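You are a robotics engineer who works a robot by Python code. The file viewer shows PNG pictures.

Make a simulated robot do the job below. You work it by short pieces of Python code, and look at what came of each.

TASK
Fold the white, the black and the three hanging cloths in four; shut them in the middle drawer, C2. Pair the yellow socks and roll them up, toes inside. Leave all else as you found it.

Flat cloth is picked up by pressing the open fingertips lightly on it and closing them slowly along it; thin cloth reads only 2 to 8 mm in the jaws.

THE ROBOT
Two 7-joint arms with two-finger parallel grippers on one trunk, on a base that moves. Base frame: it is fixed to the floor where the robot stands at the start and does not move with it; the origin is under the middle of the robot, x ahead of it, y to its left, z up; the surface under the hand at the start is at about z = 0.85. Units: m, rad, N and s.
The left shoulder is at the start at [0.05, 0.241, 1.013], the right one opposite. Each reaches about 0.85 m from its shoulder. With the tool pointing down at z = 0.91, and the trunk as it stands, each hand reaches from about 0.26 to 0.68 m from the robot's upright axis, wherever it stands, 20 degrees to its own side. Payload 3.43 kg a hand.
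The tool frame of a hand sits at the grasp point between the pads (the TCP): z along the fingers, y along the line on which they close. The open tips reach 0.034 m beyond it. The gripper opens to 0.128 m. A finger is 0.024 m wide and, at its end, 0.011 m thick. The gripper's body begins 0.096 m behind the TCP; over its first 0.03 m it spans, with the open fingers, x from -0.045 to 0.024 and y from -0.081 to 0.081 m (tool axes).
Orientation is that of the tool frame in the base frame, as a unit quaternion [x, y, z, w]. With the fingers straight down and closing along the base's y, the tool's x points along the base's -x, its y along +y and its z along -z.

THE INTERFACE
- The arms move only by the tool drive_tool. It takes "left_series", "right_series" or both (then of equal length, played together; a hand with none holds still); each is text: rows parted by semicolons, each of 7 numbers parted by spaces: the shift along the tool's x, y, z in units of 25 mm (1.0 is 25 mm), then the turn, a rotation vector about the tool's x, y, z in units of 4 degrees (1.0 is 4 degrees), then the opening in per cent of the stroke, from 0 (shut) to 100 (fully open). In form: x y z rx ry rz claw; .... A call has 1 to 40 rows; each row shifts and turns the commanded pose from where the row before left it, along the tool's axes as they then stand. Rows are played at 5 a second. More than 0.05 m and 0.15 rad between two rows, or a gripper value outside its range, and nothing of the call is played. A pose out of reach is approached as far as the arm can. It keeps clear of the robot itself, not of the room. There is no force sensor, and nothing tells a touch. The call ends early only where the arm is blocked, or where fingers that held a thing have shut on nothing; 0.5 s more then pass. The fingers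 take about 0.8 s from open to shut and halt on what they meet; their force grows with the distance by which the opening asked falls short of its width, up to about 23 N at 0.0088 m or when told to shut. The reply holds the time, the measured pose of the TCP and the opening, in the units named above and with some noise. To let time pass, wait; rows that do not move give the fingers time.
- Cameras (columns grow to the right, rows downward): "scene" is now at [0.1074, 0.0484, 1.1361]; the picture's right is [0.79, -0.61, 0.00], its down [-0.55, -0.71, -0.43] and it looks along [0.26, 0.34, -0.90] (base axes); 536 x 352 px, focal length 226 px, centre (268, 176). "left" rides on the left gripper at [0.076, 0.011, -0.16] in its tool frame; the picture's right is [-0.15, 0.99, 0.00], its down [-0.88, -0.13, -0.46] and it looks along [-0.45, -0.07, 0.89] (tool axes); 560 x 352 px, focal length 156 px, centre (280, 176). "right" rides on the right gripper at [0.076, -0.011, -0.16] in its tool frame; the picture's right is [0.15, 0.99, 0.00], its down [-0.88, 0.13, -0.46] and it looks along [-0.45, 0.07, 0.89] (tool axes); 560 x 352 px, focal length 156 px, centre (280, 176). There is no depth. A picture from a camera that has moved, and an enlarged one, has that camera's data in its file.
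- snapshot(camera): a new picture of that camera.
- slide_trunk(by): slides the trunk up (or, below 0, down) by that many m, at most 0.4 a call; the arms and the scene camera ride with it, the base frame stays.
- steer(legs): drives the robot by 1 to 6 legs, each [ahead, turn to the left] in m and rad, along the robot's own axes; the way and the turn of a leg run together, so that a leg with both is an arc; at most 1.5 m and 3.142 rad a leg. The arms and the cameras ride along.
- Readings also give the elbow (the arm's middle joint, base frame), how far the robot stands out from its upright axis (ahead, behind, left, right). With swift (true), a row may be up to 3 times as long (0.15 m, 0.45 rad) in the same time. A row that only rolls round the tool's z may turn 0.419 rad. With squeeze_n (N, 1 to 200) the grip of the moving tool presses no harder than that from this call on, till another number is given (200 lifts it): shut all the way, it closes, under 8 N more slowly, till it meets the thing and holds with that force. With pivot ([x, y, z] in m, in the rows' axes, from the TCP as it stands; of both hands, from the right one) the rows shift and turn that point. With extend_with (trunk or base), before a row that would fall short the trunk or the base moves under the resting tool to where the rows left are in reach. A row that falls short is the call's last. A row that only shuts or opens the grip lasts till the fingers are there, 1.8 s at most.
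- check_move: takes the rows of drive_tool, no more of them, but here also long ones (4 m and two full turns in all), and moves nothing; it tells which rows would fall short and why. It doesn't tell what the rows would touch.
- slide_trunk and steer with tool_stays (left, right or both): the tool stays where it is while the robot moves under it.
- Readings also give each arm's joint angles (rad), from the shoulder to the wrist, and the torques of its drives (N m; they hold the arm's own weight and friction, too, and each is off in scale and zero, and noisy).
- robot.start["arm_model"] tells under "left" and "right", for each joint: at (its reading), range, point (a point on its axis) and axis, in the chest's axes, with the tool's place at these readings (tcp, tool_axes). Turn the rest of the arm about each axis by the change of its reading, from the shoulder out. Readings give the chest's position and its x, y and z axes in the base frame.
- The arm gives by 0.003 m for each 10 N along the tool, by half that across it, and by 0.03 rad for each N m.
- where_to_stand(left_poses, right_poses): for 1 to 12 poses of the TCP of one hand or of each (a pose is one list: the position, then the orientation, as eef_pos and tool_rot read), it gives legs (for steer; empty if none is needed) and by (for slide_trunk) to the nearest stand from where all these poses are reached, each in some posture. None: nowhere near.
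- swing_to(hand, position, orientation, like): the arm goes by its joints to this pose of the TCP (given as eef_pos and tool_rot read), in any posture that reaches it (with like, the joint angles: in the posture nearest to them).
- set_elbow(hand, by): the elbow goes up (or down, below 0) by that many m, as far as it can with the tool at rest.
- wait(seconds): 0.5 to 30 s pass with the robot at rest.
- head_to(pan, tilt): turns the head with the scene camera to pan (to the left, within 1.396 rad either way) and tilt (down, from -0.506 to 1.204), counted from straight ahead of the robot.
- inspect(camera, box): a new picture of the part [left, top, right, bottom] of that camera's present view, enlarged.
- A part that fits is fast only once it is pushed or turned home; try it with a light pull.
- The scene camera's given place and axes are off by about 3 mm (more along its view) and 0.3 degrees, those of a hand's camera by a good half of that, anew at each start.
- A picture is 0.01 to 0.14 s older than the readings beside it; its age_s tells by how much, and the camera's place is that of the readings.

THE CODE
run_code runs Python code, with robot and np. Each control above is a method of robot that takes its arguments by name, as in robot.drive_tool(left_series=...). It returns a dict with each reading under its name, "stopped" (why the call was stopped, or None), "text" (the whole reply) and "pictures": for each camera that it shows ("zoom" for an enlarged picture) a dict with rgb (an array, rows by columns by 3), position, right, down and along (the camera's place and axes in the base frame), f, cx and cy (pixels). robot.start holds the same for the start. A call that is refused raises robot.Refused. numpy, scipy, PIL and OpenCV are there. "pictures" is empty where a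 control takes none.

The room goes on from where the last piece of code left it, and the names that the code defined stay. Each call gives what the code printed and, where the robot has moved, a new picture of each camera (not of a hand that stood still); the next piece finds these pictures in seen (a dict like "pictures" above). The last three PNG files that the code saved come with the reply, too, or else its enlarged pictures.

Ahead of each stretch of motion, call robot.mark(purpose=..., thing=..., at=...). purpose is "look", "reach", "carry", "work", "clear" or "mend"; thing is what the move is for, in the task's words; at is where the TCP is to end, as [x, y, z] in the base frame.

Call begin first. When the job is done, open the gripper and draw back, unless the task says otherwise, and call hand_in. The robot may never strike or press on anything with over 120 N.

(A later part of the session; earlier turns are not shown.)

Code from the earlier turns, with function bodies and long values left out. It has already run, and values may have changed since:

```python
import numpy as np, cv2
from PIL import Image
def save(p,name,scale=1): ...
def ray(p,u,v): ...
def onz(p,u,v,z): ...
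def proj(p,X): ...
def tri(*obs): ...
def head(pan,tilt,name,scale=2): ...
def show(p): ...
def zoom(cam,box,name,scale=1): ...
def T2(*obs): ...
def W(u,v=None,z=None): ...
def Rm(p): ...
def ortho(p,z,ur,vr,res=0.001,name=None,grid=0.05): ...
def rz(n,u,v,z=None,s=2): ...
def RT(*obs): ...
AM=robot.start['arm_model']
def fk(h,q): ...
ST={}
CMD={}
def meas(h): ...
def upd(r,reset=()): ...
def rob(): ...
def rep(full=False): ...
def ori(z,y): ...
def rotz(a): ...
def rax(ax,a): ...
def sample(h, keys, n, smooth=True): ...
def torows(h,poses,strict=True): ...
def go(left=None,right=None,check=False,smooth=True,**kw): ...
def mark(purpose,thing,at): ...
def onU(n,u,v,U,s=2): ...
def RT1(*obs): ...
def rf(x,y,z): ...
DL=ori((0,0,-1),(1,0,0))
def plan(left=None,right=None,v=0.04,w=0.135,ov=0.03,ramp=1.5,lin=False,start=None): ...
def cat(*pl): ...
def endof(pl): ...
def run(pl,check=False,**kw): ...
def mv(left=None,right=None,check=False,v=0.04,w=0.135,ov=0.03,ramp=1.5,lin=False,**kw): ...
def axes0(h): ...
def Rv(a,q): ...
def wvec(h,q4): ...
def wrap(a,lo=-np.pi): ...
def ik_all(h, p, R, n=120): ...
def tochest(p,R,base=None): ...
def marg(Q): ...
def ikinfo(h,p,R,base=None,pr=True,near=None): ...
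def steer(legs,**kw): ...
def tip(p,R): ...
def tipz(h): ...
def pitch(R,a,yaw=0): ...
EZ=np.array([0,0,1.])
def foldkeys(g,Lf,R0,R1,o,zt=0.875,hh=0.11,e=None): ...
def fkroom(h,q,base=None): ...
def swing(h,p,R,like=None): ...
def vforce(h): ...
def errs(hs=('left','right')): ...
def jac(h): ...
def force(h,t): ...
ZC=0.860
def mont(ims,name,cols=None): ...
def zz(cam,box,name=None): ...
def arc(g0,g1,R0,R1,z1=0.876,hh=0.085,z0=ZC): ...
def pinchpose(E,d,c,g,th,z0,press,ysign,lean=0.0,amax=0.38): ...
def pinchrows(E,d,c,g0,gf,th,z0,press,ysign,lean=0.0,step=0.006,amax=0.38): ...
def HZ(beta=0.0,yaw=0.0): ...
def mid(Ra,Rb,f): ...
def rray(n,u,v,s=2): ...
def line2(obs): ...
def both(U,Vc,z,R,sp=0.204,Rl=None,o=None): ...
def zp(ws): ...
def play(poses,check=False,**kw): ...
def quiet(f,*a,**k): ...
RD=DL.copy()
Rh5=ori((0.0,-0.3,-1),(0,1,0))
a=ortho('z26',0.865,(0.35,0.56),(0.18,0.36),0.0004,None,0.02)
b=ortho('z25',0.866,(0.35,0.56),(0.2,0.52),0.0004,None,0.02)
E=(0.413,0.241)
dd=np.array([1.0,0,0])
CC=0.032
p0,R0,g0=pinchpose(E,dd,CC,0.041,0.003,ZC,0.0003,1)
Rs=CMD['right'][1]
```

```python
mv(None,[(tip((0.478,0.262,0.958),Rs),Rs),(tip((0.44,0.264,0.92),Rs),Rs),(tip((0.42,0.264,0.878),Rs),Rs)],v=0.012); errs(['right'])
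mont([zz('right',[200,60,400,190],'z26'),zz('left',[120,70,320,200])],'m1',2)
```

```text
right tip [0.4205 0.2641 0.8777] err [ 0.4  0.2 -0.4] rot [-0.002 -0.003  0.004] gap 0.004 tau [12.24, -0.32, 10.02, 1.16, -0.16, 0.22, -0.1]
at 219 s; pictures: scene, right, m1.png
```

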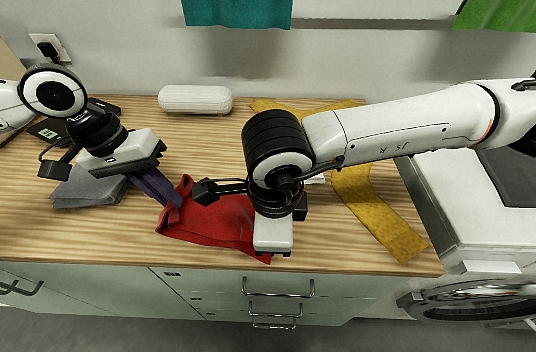

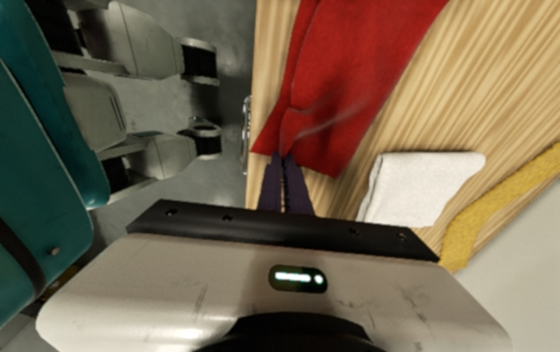

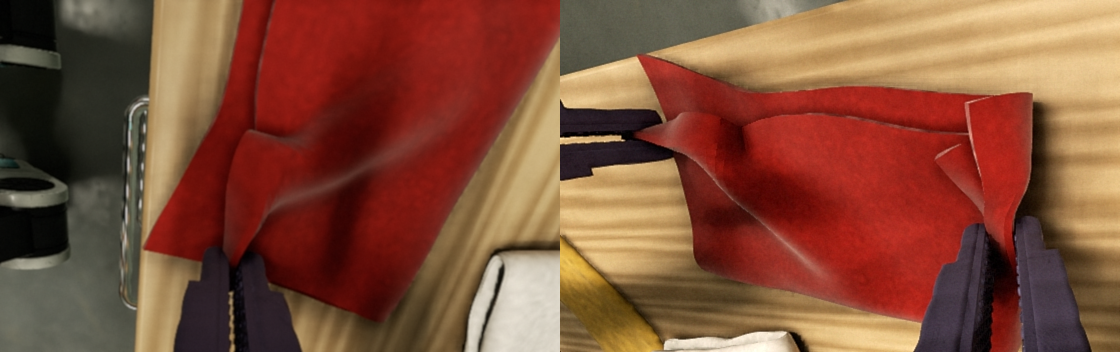

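```python
mv(None,[(tip((0.419,0.249,0.878),Rs),Rs)],v=0.008,ramp=0)
mv(None,[(tip((0.401,0.249,0.88),Rs),Rs,0.042)],v=0.008,ov=0.012,ramp=0)
mark('clear','red cloth',(0.48,0.03,1.0))
Rr2=pitch(DL,0.2)
mv(None,[(tip((0.405,0.24,0.925),Rs),Rs,0.042),(tip((0.50,0.02,0.99),Rr2),Rr2,0.04)],v=0.035)
mont([zz('left',[120,70,320,200]),zz('scene',[150,165,310,270],'z25')],'m1',2)
ortho('z25',0.866,(0.35,0.60),(0.2,0.54),0.0005,'o1',0.02);
```

```text
at 223 s; pictures: scene, right, m1.png, o1.png
```

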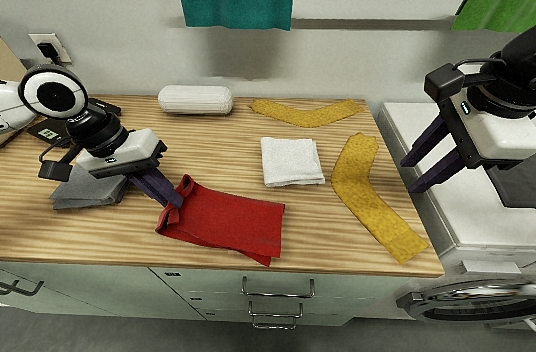

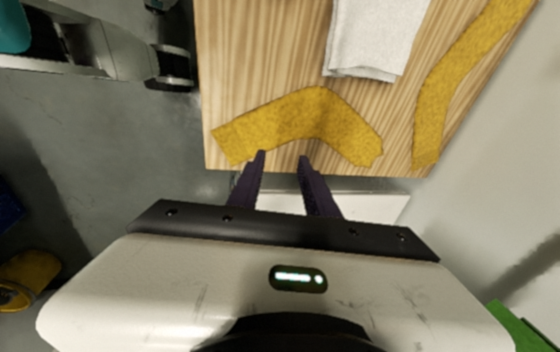

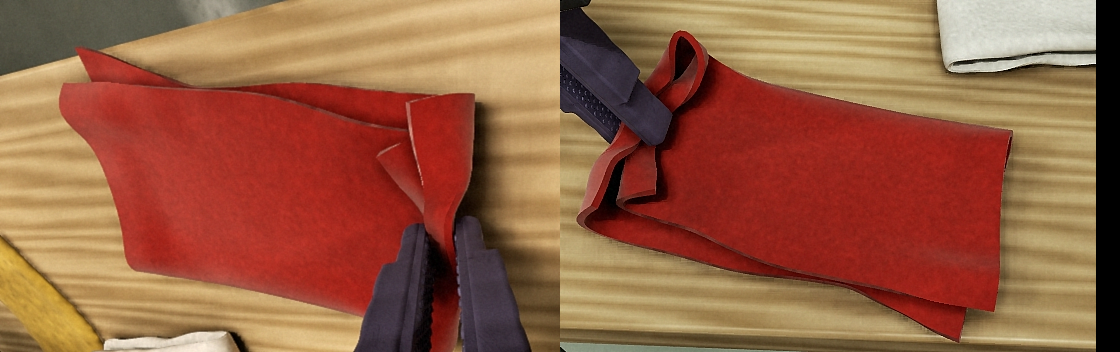

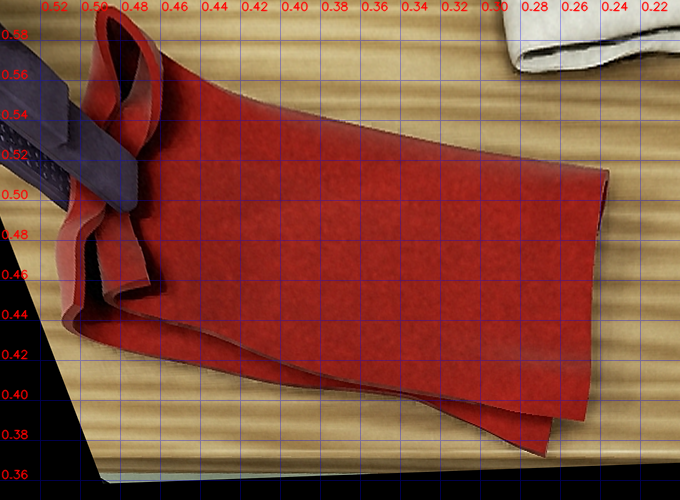

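```python
g0=tipz('left'); g1=np.array([0.454,0.286,0]); Rs=CMD['left'][1]
R1=ori((0.03,0.2,-1),(0.14,1,0))
ks=arc(g0,g1,Rs,R1,z1=0.888,hh=0.09); ks[0]=(ks[0][0]+EZ*0.02,ks[0][1])
pl=plan(ks,v=0.02); r=run(pl,True)
if 'every row' in r['text']:
    mark('work','red cloth',ks[-1][0]); run(pl); errs(['left'])
    mont([zz('left',[170,70,390,210]),zz('scene',[200,180,320,270],'z25')],'m1',2)
```

```text
14 rows: every row is in reach
   left tip [0.4536 0.285  0.8886] err [-0.4 -0.9  0.6] rot [-0.003 -0.     0.003] gap 0.0116 tau [10.55, 1.05, 6.46, -0.48, -0.09, -0.09, -0.07]
at 226 s; pictures: scene, left, m1.png
```

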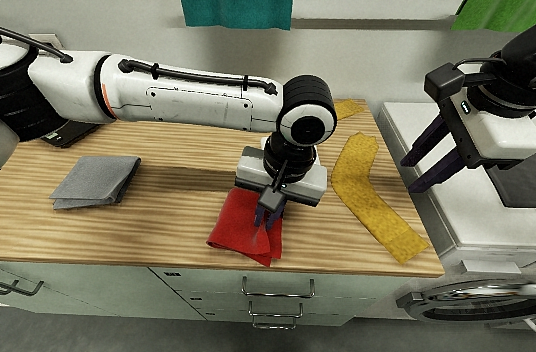

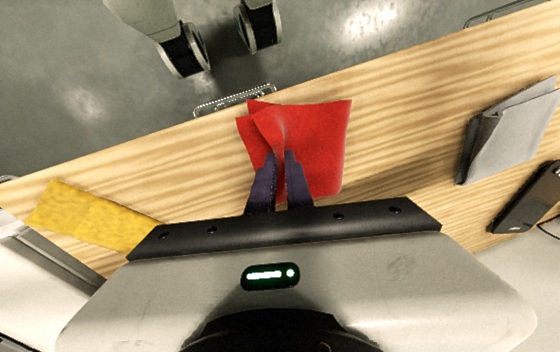

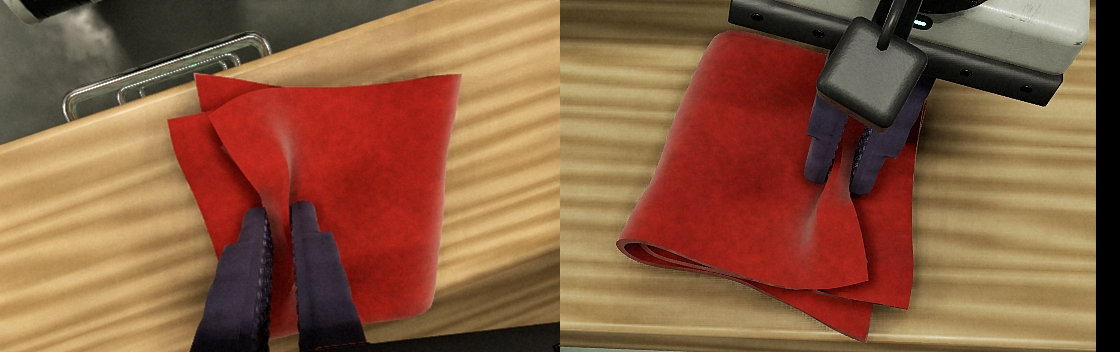

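```python
mark('clear','red cloth',(0.46,0.27,0.98))
R1c=ori((0.02,0.1,-1),(0.14,1,0))
mv([(tip((0.451,0.285,0.887),R1),R1)],v=0.008,ramp=0)
pl=plan([(tip((0.448,0.261,0.891),R1c),R1c,0.06)],v=0.008,ov=0.012,ramp=0)
pl=cat(pl,plan([(tip((0.45,0.262,0.94),R1c),R1c,0.06),(tip((0.49,0.40,1.0),R1c),rotz(-0.5)@pitch(R1c,0.3),0.05)],v=0.03,start=endof(pl)))
run(pl); errs(['left'])
zoom('scene',[195,175,310,275],'z25',1)
ortho('z25',0.872,(0.35,0.58),(0.2,0.44),0.0005,'o1',0.02);
```

```text
left tip [0.4996 0.3941 1.0018] err [-0.8 -0.3  0.1] rot [-0.003 -0.002  0.   ] gap 0.0496 tau [9.41, -1.04, 5.85, -2.13, -0.42, 0.09, -0.03]
at 231 s; pictures: scene, left, z25.png, o1.png
```

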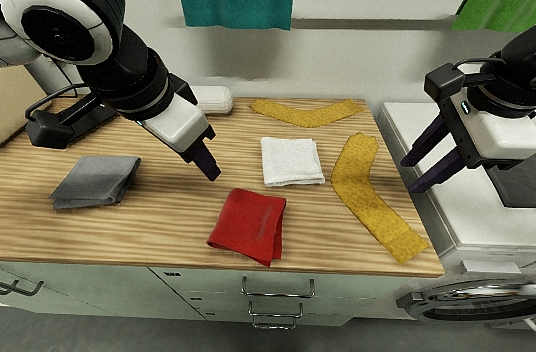

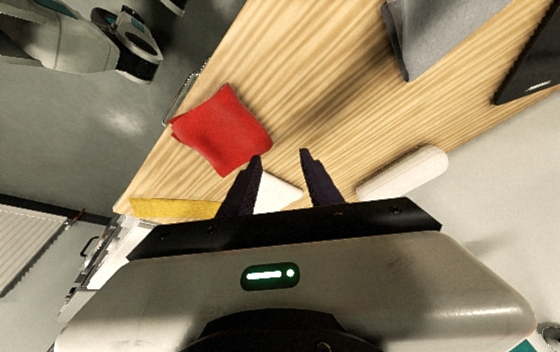

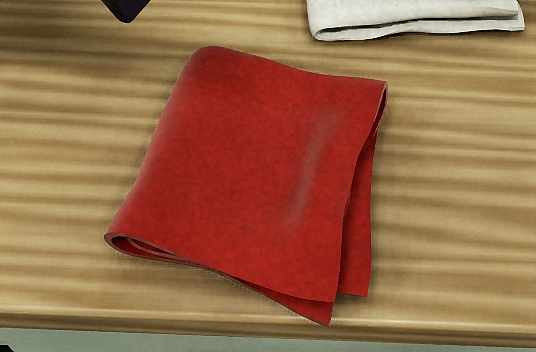

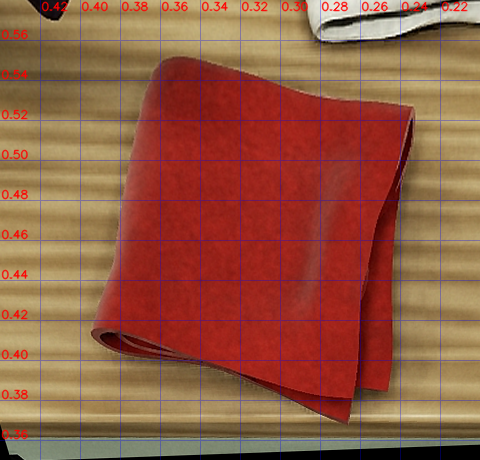

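```python
RH=HZ(0.05)
aL=np.array([0.80,0.457,1.246]); aR=np.array([0.80,0.257,1.246])
Rl=CMD['left'][1];Rr_=CMD['right'][1]
pl=plan([((0.60,0.46,1.15),mid(Rl,RH,0.6),0.045),(tip(aL,RH),RH,0.04)],
        [((0.60,0.15,1.13),mid(Rr_,RH,0.6),0.04),(tip(aR,RH),RH,0.04)])
r=run(pl,True)
if 'every row' in r['text']:
    mark('reach','teal hanging cloth',tip(aL,RH)); run(pl); rep()
    p=head(0.1,0.35,'d1',1)
    mont([zz('left',[170,60,340,166],'z21'),zz('right',[170,110,340,216],'z22'),zz('scene',[180,100,340,200],'z23')],'m1',2)
```

```text
15 rows: every row is in reach
t 234.1 stopped None robot(U,V,hd) [0.0745 0.2602 0.036 ] chest z 1.1532 out [0.73, 0.28, 0.49, 0.36]
  left p [0.7645 0.4574 1.2449] err mm [-1.5  0.4  0.6] rot err [-0.002 -0.002  0.006] gap 0.0406 elbow [0.344 0.694 1.236]
     q [1.923, 0.693, -1.785, 1.737, 0.185, -0.983, 0.072] tau [11.57, -0.48, 7.21, -1.74, -1.46, -0.07, -0.02]
  right p [0.7659 0.2566 1.2451] err mm [-0.1 -0.4  0.8] rot err [ 0.002 -0.003  0.002] gap 0.042 elbow [ 0.421 -0.022  1.261]
     q [1.946, 0.232, -1.808, 1.518, -2.859, 1.264, 0.143] tau [15.3, 0.41, 9.62, -0.97, -1.14, 0.57, 0.01]
at 235 s; pictures: scene, right, left, d1.png, m1.png
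```

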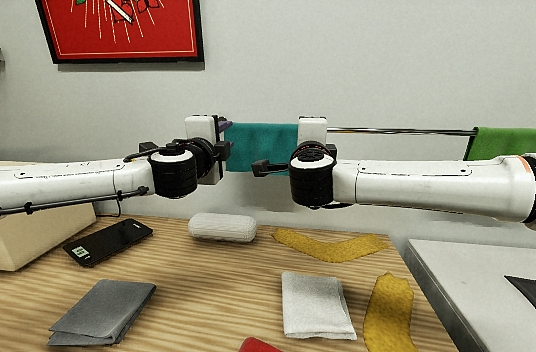

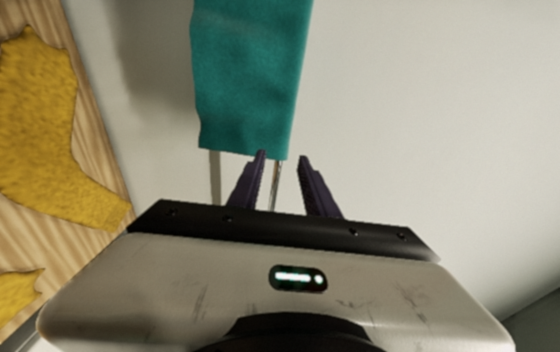

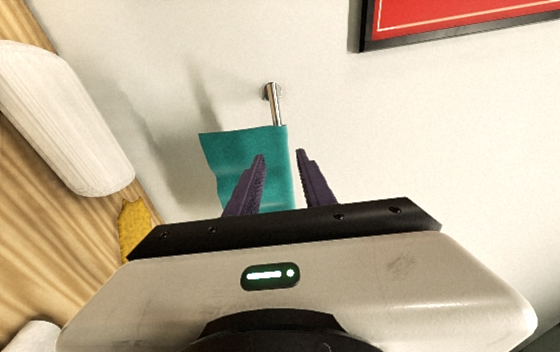

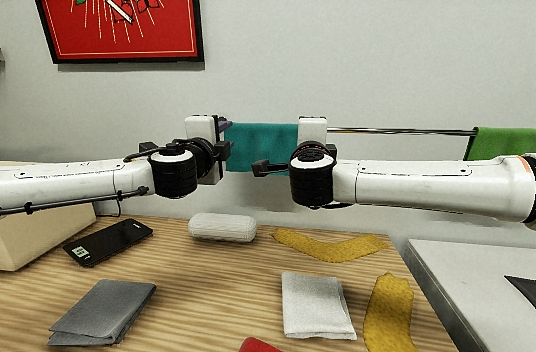

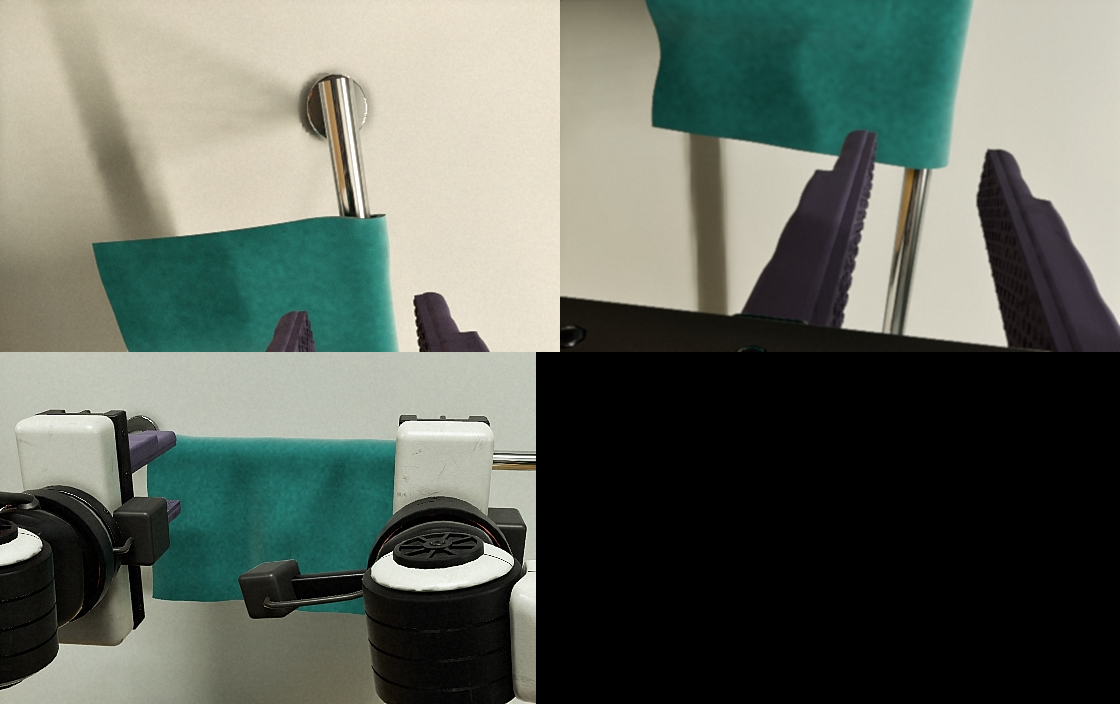

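```python
eL=onU('z21',360,218,0.857,1); eR=onU('z22',358,167,0.857,1); print(eL,eR,onU('z21',354,210,0.868,1),onU('z22',357,175,0.868,1),onU('z21',92,243,0.85,1),onU('z22',92,126,0.85,1))
bL=np.array([0.8665,eL[1]-0.028,1.2505]); bR=np.array([0.8675,eR[1]+0.028,1.2505])
pl=plan([(tip(bL-[0.03,0,0.0],RH),RH,0.04),(tip(bL,RH),RH,0.036)],[(tip(bR-[0.03,0,0.0],RH),RH,0.04),(tip(bR,RH),RH,0.036)],v=0.015,ramp=2)
r=run(pl,True)
if 'every row' in r['text'] and abs(bL[1]-0.457)<0.012 and abs(bR[1]-0.257)<0.012:
    mark('reach','teal hanging cloth',tip(bL,RH)); run(cat(pl,{h:[(pl[h][-1][0],RH,0.0)] for h in AM}),squeeze_n=8); errs()
    mont([zz('left',[200,110,360,210]),zz('right',[200,110,360,210])],'m1',2)
```

```text
[0.857  0.4931 1.2537] [0.857  0.2346 1.2484] [0.868  0.4956 1.2517] [0.868  0.2256 1.2496] [0.85   0.5018 1.1308] [0.85   0.2421 1.12  ]
7 rows: every row is in reach
   left tip [0.8642 0.4654 1.2513] err [-2.2  0.   0.7] rot [-0.003 -0.003  0.007] gap 0.0 tau [13.06, -0.75, 6.84, -2.0, -1.24, -0.01, -0.06]
   right tip [0.8667 0.2625 1.2506] err [-0.8 -0.  -0. ] rot [-0.002 -0.002 -0.002] gap 0.0108 tau [17.9, 1.72, 7.96, -3.12, -0.98, 0.51, -0.05]
at 242 s; pictures: scene, right, left, m1.png
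```

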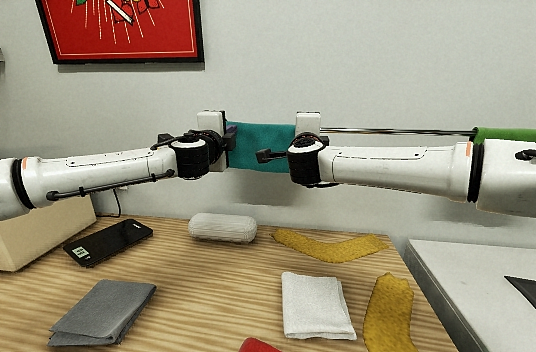

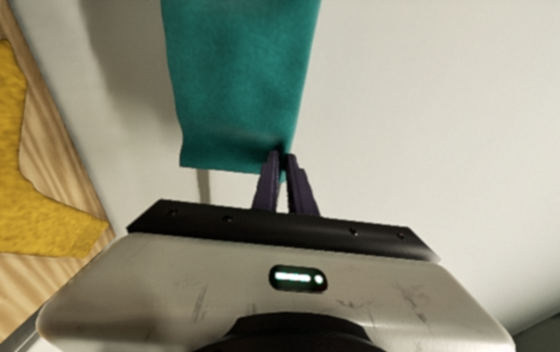

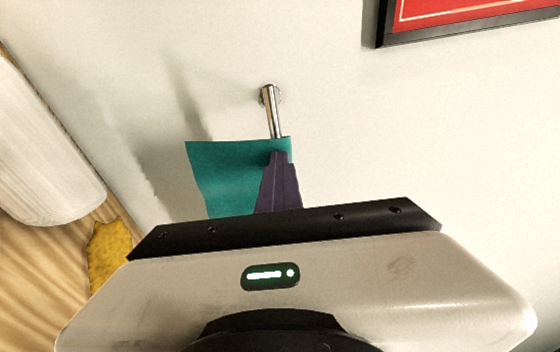

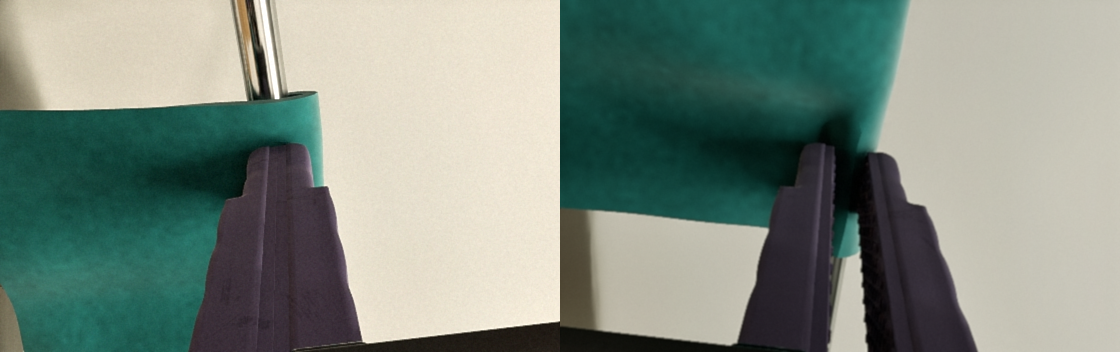

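```python
mark('mend','teal hanging cloth',tip(bL+[0.006,0,0],RH))
bL2=bL+[0.0055,0,0]
run({'left':[(tip(bL-[0.003,0,0],RH),RH,0.034),(tip(bL,RH),RH,0.034),(tip(bL2,RH),RH,0.034),(tip(bL2,RH),RH,0.034),(tip(bL2,RH),RH,0.0)]},squeeze_n=8); errs()
mont([zz('left',[200,110,360,210]),zz('right',[200,110,360,210])],'m1',2)
```

```text
left tip [0.8696 0.4657 1.2503] err [-2.4  0.5 -0.2] rot [-0.005  0.001  0.005] gap 0.0184 tau [14.19, -0.18, 7.34, -2.15, -1.43, -0.1, -0.1]
   right tip [0.8668 0.2625 1.2506] err [-0.7 -0.1 -0. ] rot [-0.002 -0.002 -0.002] gap 0.0108 tau [17.56, 1.74, 7.7, -3.12, -0.96, 0.58, -0.08]
at 246 s; pictures: scene, left, m1.png
```

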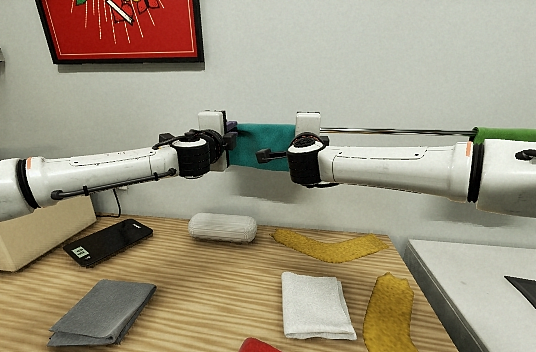

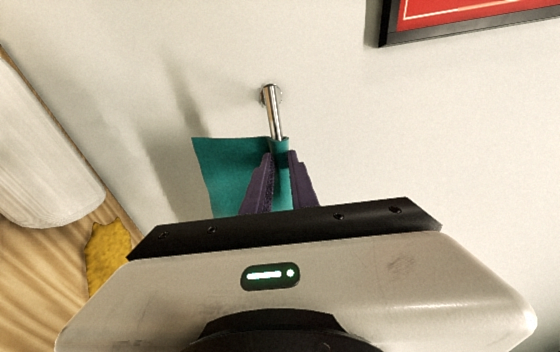

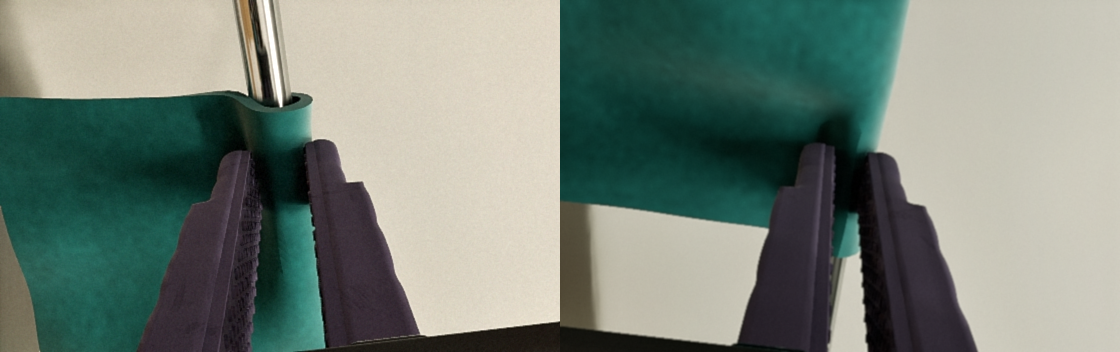

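```python
mark('work','teal hanging cloth',tip(bL-[0.02,0,0],RH))
mv([(tip(bL2-[0.012,0,0],RH),RH)],[(tip(bR-[0.007,0,0],RH),RH)],v=0.002,ramp=0,squeeze_n=12); errs()
a=[zz('left',[200,110,360,210]),zz('right',[200,110,360,210])]
mv([(tip(bL2-[0.03,0,-0.005],RH),RH)],[(tip(bR-[0.0255,0,-0.005],RH),RH)],v=0.005,ramp=0,squeeze_n=200); errs()
a+=[zz('left',[200,110,360,210]),zz('right',[200,110,360,210])]; mont(a,'m1',2)
```

```text
left tip [0.8579 0.4652 1.2516] err [-2.1 -0.1  1. ] rot [-0.004 -0.002  0.004] gap 0.014 tau [12.56, -0.44, 6.4, -1.84, -1.03, -0.06, -0.06]
   right tip [0.8591 0.2625 1.2523] err [-1.4 -0.   1.5] rot [ 0.003 -0.009 -0.002] gap 0.0044 tau [15.39, 1.71, 7.38, -2.08, -0.5, 0.28, -0.05]
   left tip [0.8411 0.4655 1.2564] err [-0.9  0.3  0.9] rot [-0.005 -0.001  0.003] gap 0.0052 tau [12.16, -1.43, 7.03, -2.15, -1.42, -0.02, -0.06]
   right tip [0.8419 0.2622 1.2563] err [-0.1 -0.4  0.8] rot [-0.001  0.001 -0.001] gap 0.004 tau [16.91, 0.23, 9.16, -3.39, -0.95, 0.61, -0.19]
at 250 s; pictures: scene, right, left, m1.png
```

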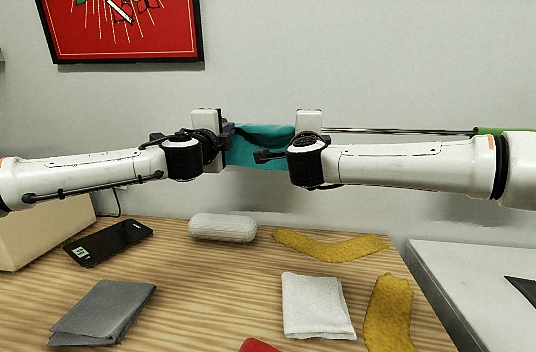

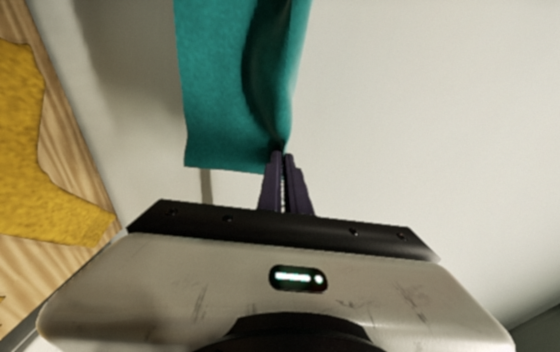

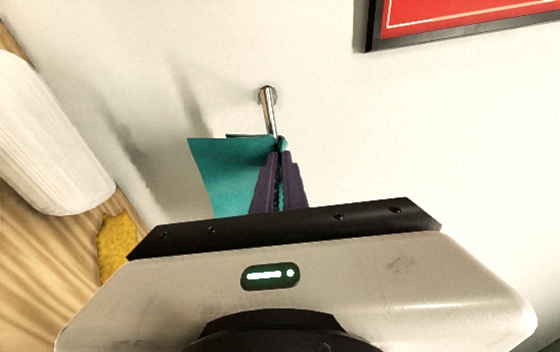

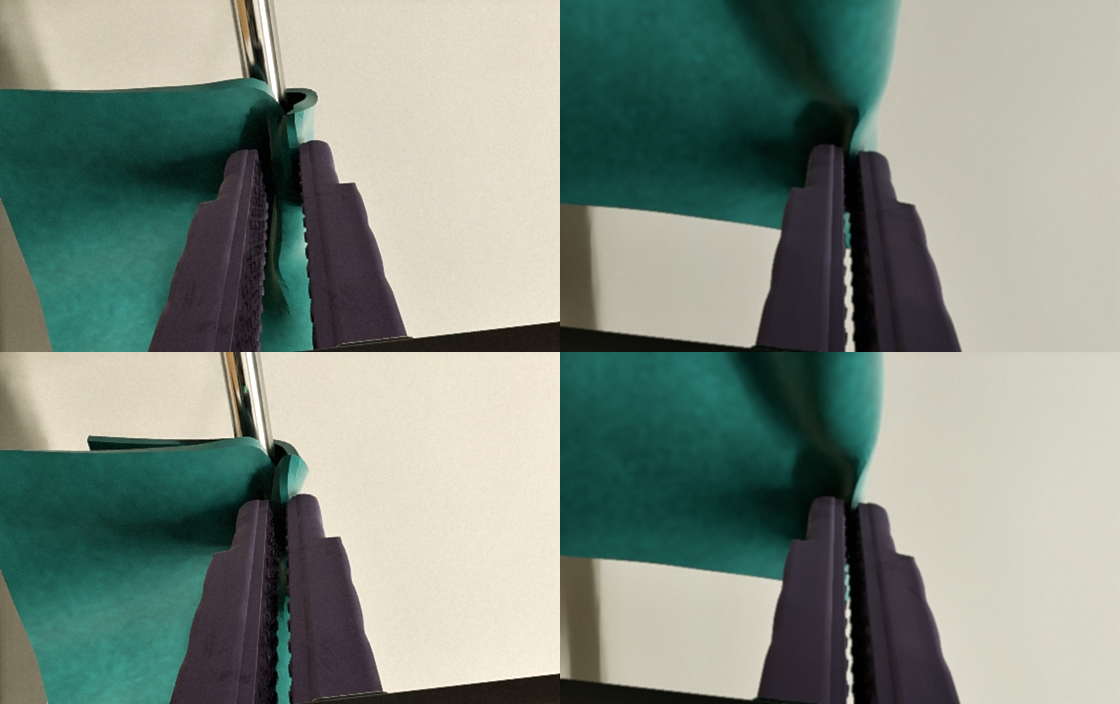

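```python
ws=[both(0.80,0.365,1.29,HZ(-0.1),0.204),both(0.735,0.385,1.30,HZ(-0.25),0.206),both(0.70,0.43,1.16,HZ(-0.65),0.208),both(0.725,0.456,1.03,HZ(-0.9),0.21)]
pl=plan(*zp(ws),v=0.03,w=0.1,ramp=2)
r=run(pl,True)
if 'every row' in r['text']:
    mark('carry','teal hanging cloth',ws[-1][0][0]); run(pl); errs(); p=head(0.3,0.7,'d2',1)
    mont([zz('left',[180,90,340,190],'z24'),zz('scene',[200,110,380,230],'z25'),zz('right',[160,40,380,200],'z26')],'m1',2)
```

```text
16 rows: every row is in reach
   left tip [0.7234 0.5612 1.0299] err [-1.6  0.2 -0.1] rot [-0.    -0.001  0.002] gap 0.0046 tau [10.74, -3.16, 7.02, -2.27, -0.72, 0.57, -0.03]
   right tip [0.7246 0.3506 1.0302] err [-0.3 -0.4  0.3] rot [-0.     0.003 -0.001] gap 0.0036 tau [15.92, 1.07, 8.26, -1.75, -0.61, -0.06, -0.17]
at 256 s; pictures: scene, right, left, d2.png, m1.png
```

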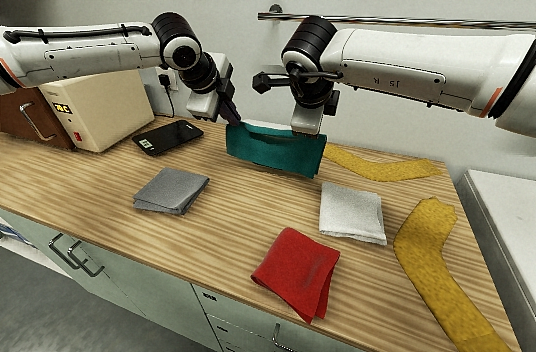

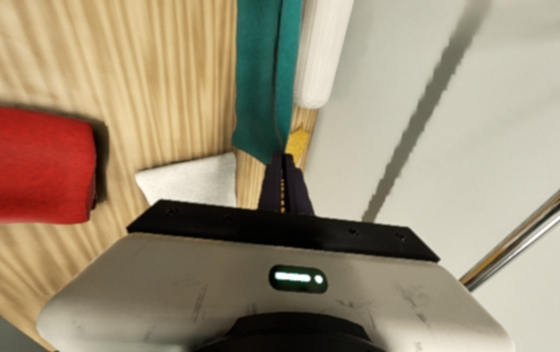

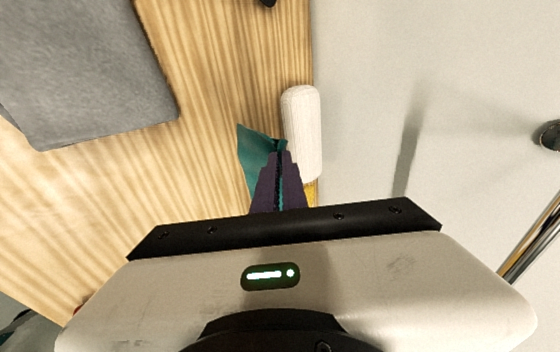

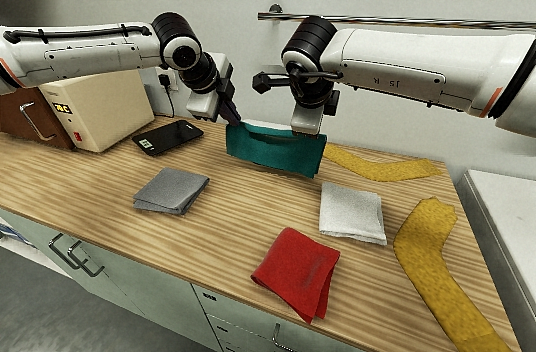

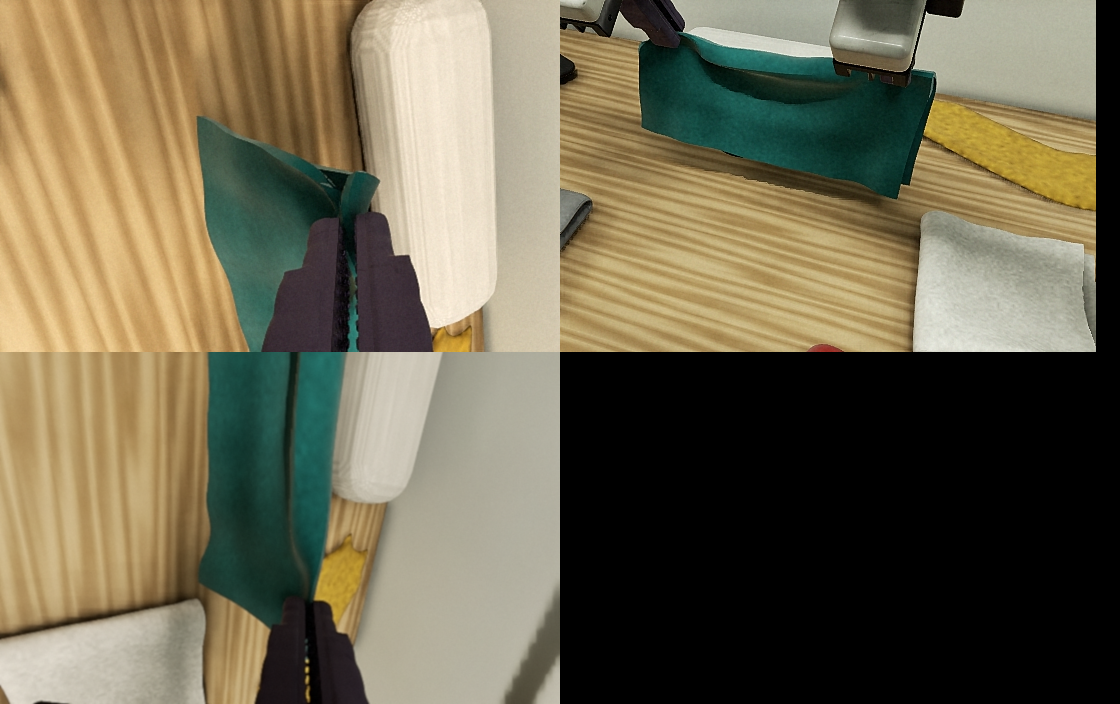

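```python
ws=[both(0.72,0.456,0.998,HZ(-0.92),0.212),both(0.665,0.456,0.938,HZ(-0.97),0.213),both(0.615,0.456,0.892,HZ(-1.0),0.213),both(0.598,0.456,0.882,HZ(-1.0),0.213)]
pl=plan(*zp(ws),v=0.015,w=0.1,ramp=2)
r=run(pl,True)
if 'every row' in r['text']:
    mark('carry','teal hanging cloth',ws[-1][0][0]); run(pl); errs()
    mont([zz('left',[200,90,380,200],'z24'),zz('scene',[200,130,350,230],'z25'),zz('right',[200,40,420,200],'z26')],'m1',2)
```

```text
16 rows: every row is in reach
   left tip [0.5966 0.5614 0.882 ] err [-1.5 -1.1 -0.1] rot [-0.002 -0.004  0.002] gap 0.0044 tau [8.34, -2.13, 6.29, -0.54, -0.55, 0.36, -0.08]
   right tip [0.5979 0.3497 0.8825] err [-0.1  0.2  0.6] rot [-0.     0.002 -0.   ] gap 0.0036 tau [14.35, 1.13, 10.06, -0.55, -0.43, 0.3, -0.19]
at 262 s; pictures: scene, right, left, m1.png
```

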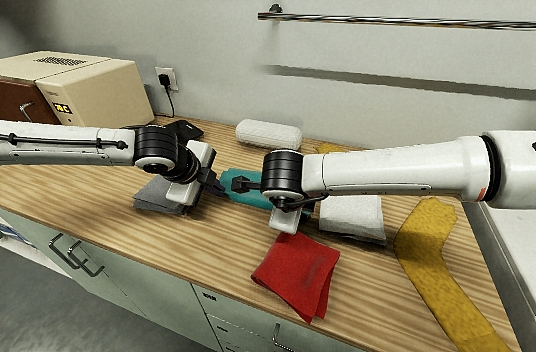

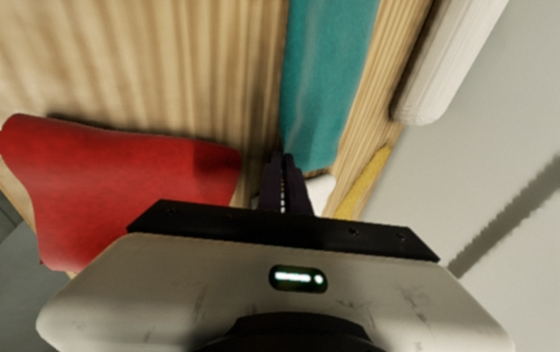

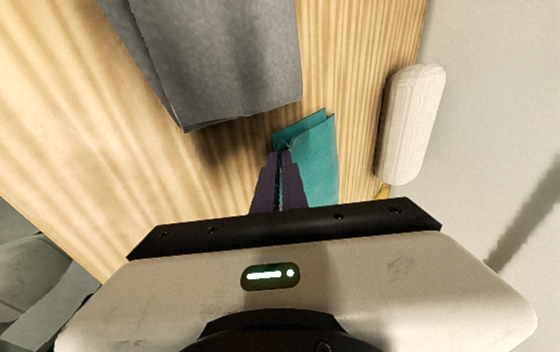

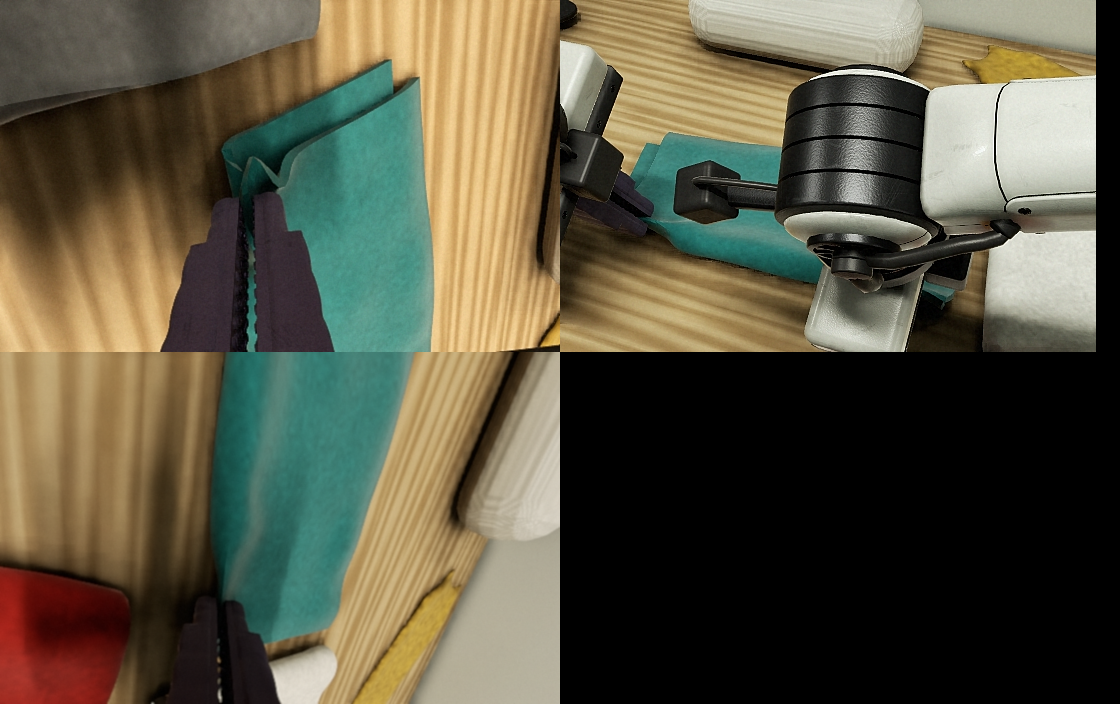

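```python
mark('clear','teal cloth',(0.60,0.62,0.98))
ws=[both(0.592,0.456,0.886,HZ(-1.0),0.213,o=0.024),both(0.575,0.456,0.925,HZ(-1.05),0.213,o=0.035)]
pl=plan(*zp(ws),v=0.012,ov=0.01,ramp=1)
Rl=rotz(1.0)@pitch(DL,0.1); Rr2=pitch(DL,0.3)
pl=cat(pl,plan([(tip((0.645,0.60,0.96),Rl),Rl,0.055)],[(tip((0.63,0.24,0.98),Rr2),Rr2,0.04)],v=0.03,start=endof(pl)))
r=run(pl,True)
if 'every row' in r['text']:
    run(pl); errs()
    zz('left',[170,70,400,210],'z24');zz('scene',[200,140,350,230],'z25');zz('right',[200,0,440,170],'z26')
    a=ortho('z24',0.866,(0.54,0.78),(0.5,0.66),0.0005,None,0.02); b=ortho('z25',0.866,(0.54,0.78),(0.28,0.64),0.0005,None,0.02); c=ortho('z26',0.866,(0.54,0.78),(0.28,0.42),0.0005,None,0.02)
    Image.fromarray(np.concatenate([a,b,c],1)).save('m1.png')
```

```text
17 rows: every row is in reach
   left tip [0.6434 0.5992 0.9603] err [-1.7 -0.8  0.3] rot [-0.    -0.003  0.003] gap 0.0544 tau [12.82, -1.37, 5.52, -1.66, -0.37, 0.17, -0.02]
   right tip [0.6297 0.2404 0.9802] err [-0.4  0.4  0.2] rot [-0.002 -0.003  0.001] gap 0.0404 tau [16.1, -0.91, 9.59, -0.8, -0.29, 0.04, -0.19]
at 266 s; pictures: scene, right, left, m1.png
```

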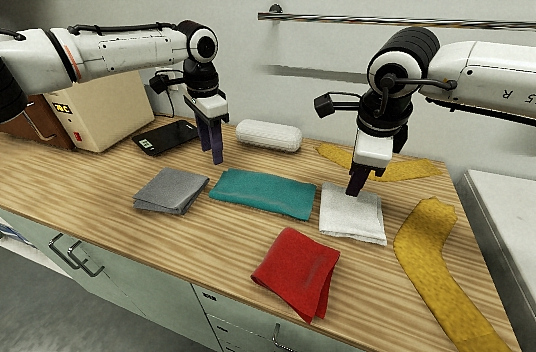

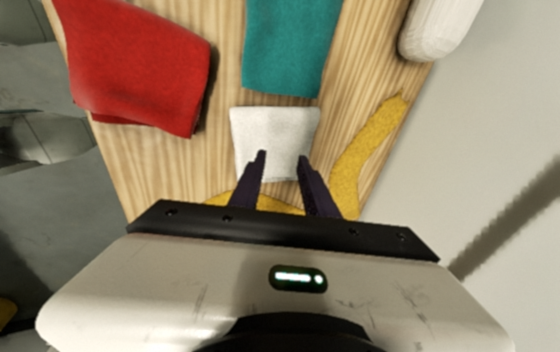

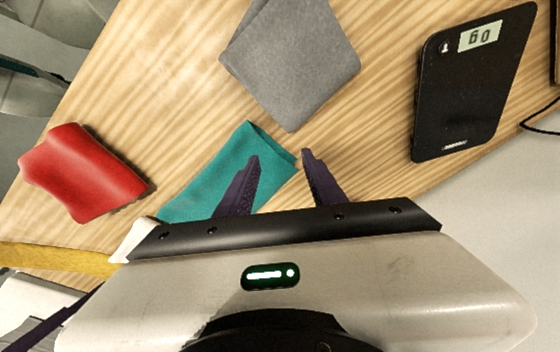

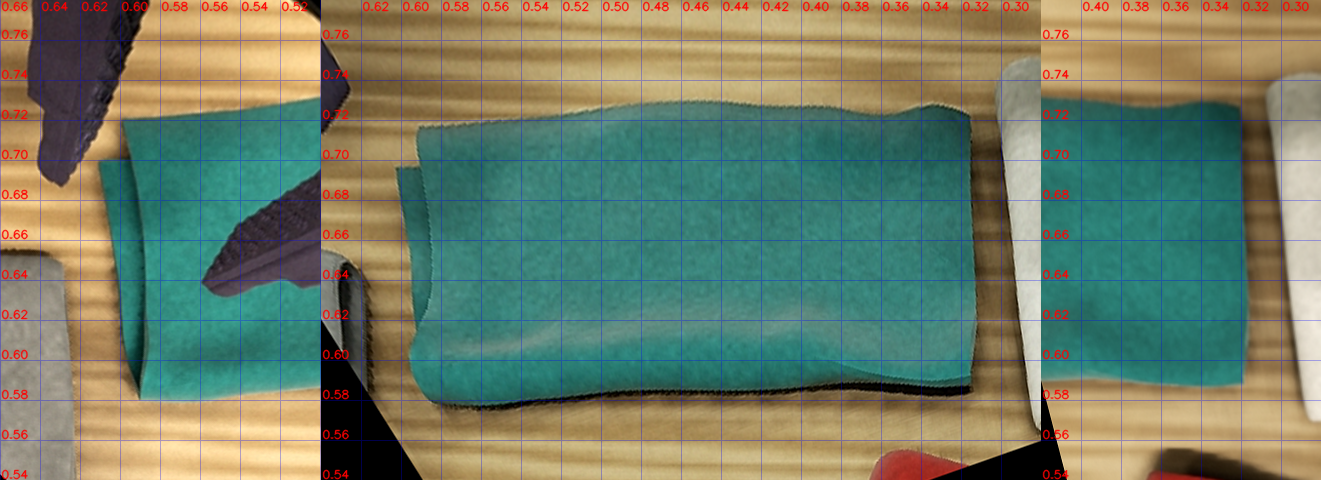

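```python
E=(0.653,0.603); dd=np.array([0.0,-1,0]); CC=0.051
p0,R0,g0=pinchpose(E,dd,CC,0.055,0.0065,ZC,0.0006,-1)
pl=plan([(p0+EZ*0.045,R0,0.055),(p0+EZ*0.012,R0,0.055)],[((0.58,0.10,1.03),Rr2,0.04),((0.55,0.02,1.04),Rr2,0.04)],v=0.03,ramp=2)
r=run(pl,True)
if 'every row' in r['text']:
    mark('reach','teal cloth',p0); run(pl); errs(['left'])
    mont([zz('left',[220,110,360,200],'z24'),zz('scene',[180,155,270,215],'z25')],'m1')
```

```text
10 rows: every row is in reach
   left tip [0.651  0.5791 0.8751] err [-1.9 -0.2 -0.1] rot [-0.     0.003  0.002] gap 0.0544 tau [13.44, -0.32, 5.37, -1.28, 0.04, 0.11, -0.02]
at 269 s; pictures: scene, right, left, m1.png
```

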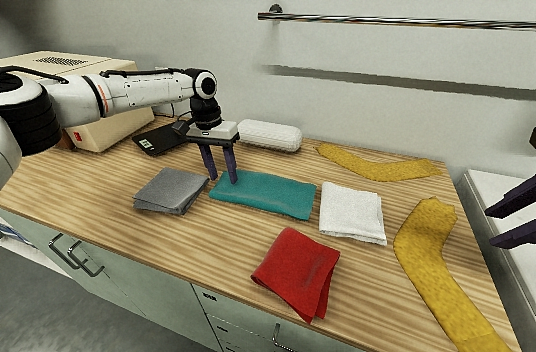

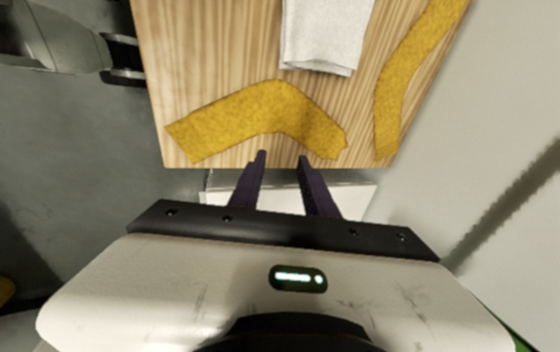

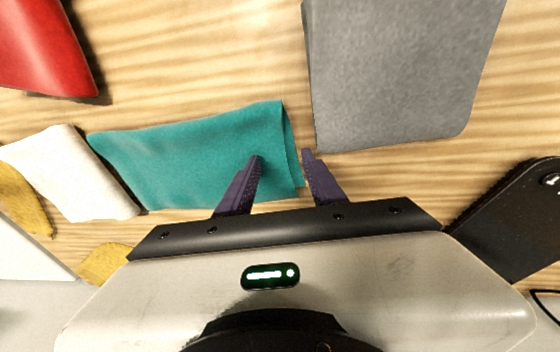

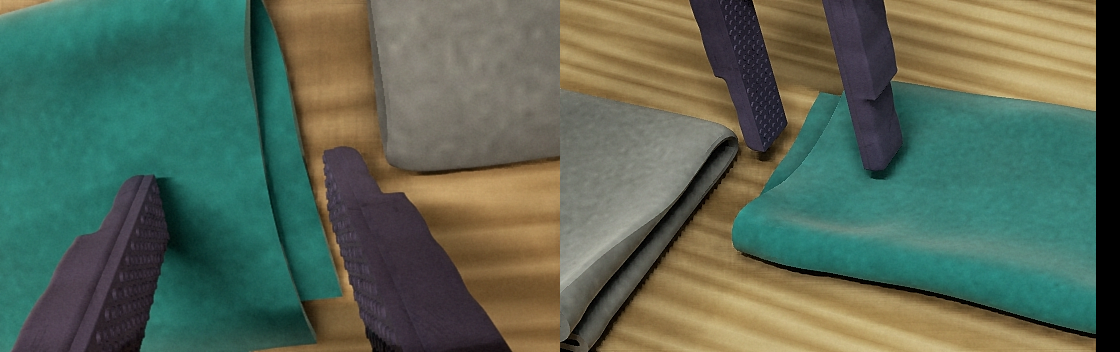

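```python
mark('work','teal cloth',p0)
run({'left':plan([(p0,R0)],v=0.005,ramp=0)['left']+pinchrows(E,dd,CC,0.055,0.012,0.0065,ZC,0.0006,-1)}); errs(['left'])
a=[zz('left',[200,90,380,210])]
g0=tipz('left'); g1=np.array([0.655,0.374,0]); Rs=CMD['left'][1]
R1=ori((0.0,0.2,-1),(0.0,1,0))
ks=arc(g0,g1,Rs,R1,z1=0.887,hh=0.08)
r=run(plan(ks,v=0.02),True)
if 'every row' in r['text'] and ST['left_finger_gap']>0.007:
    mark('work','teal cloth',ks[-1][0]); mv(ks,v=0.02); errs(['left'])
a+=[zz('left',[170,70,390,210],'z24'),zz('scene',[240,160,340,230],'z25')]; mont(a,'m1',2)
ortho('z24',0.867,(0.54,0.78),(0.26,0.5),0.0005,'o1',0.02);
```

```text
left tip [0.6518 0.5572 0.8659] err [-1.3 -0.6  1.7] rot [ 0.002 -0.002  0.004] gap 0.0084 tau [11.67, -1.27, 5.02, -0.9, 0.37, 0.32, -0.05]
14 rows: every row is in reach
   left tip [0.6543 0.3735 0.8876] err [-0.8 -0.6  0.6] rot [ 0.001 -0.003  0.006] gap 0.0076 tau [14.23, 1.35, 4.18, -2.39, -0.42, -0.08, -0.01]
at 275 s; pictures: scene, left, m1.png, o1.png
```

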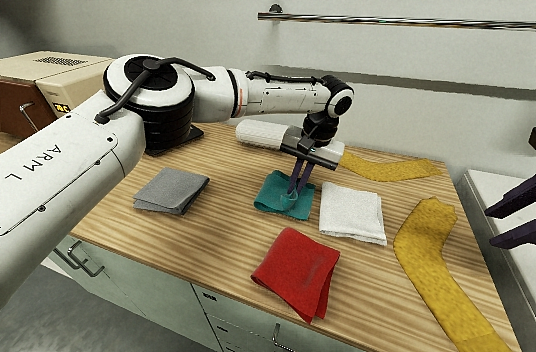

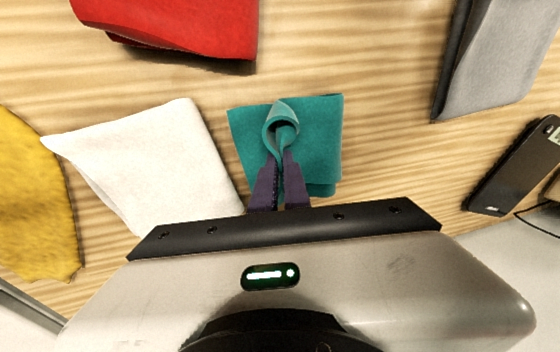

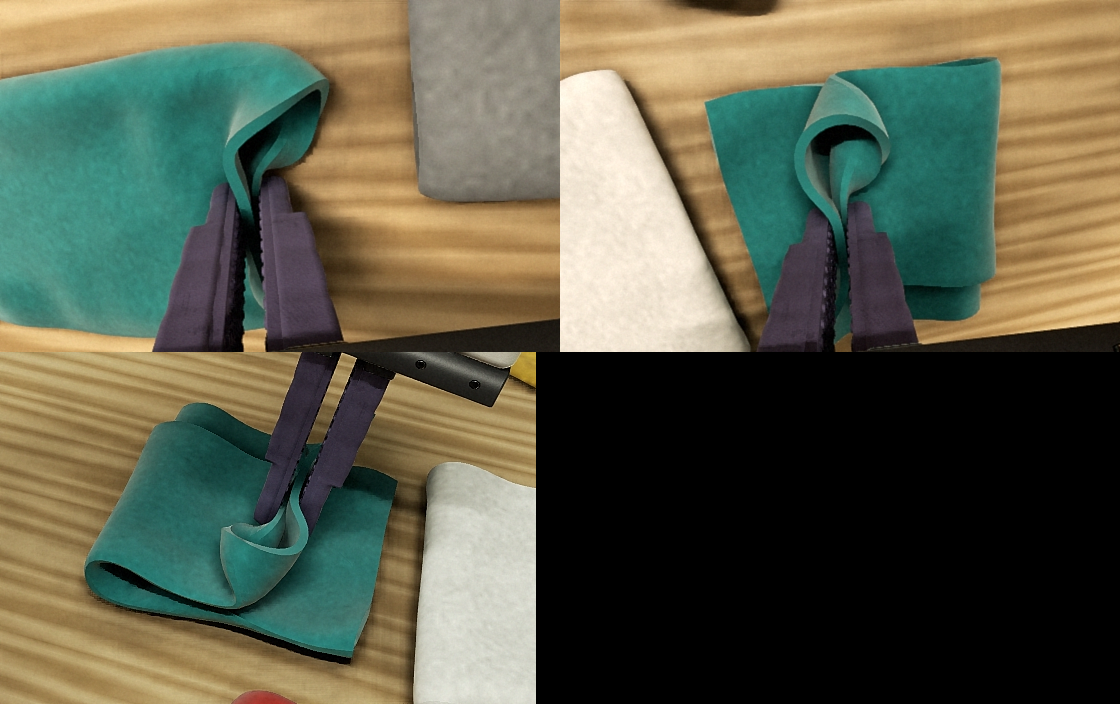

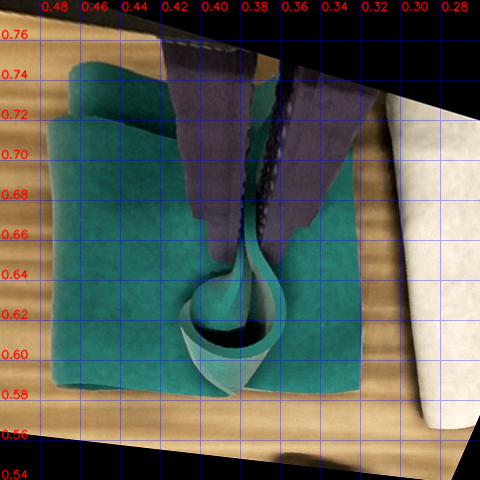

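```python
mark('clear','teal cloth',(0.655,0.33,0.93))
R1c=ori((0.05,0.05,-1),(0.0,1,0))
mv([(tip((0.655,0.338,0.892),R1c),R1c,0.07)],v=0.008,ov=0.012,ramp=0); errs(['left'])
mont([zz('left',[190,70,410,210],'z24'),zz('scene',[240,160,340,230],'z25')],'m1',2)
```

```text
left tip [0.6546 0.3378 0.8921] err [-0.4 -0.1  0.1] rot [-0.001 -0.002  0.003] gap 0.0696 tau [13.72, 1.21, 5.12, -2.13, -0.18, 0.12, -0.02]
at 277 s; pictures: scene, left, m1.png
```

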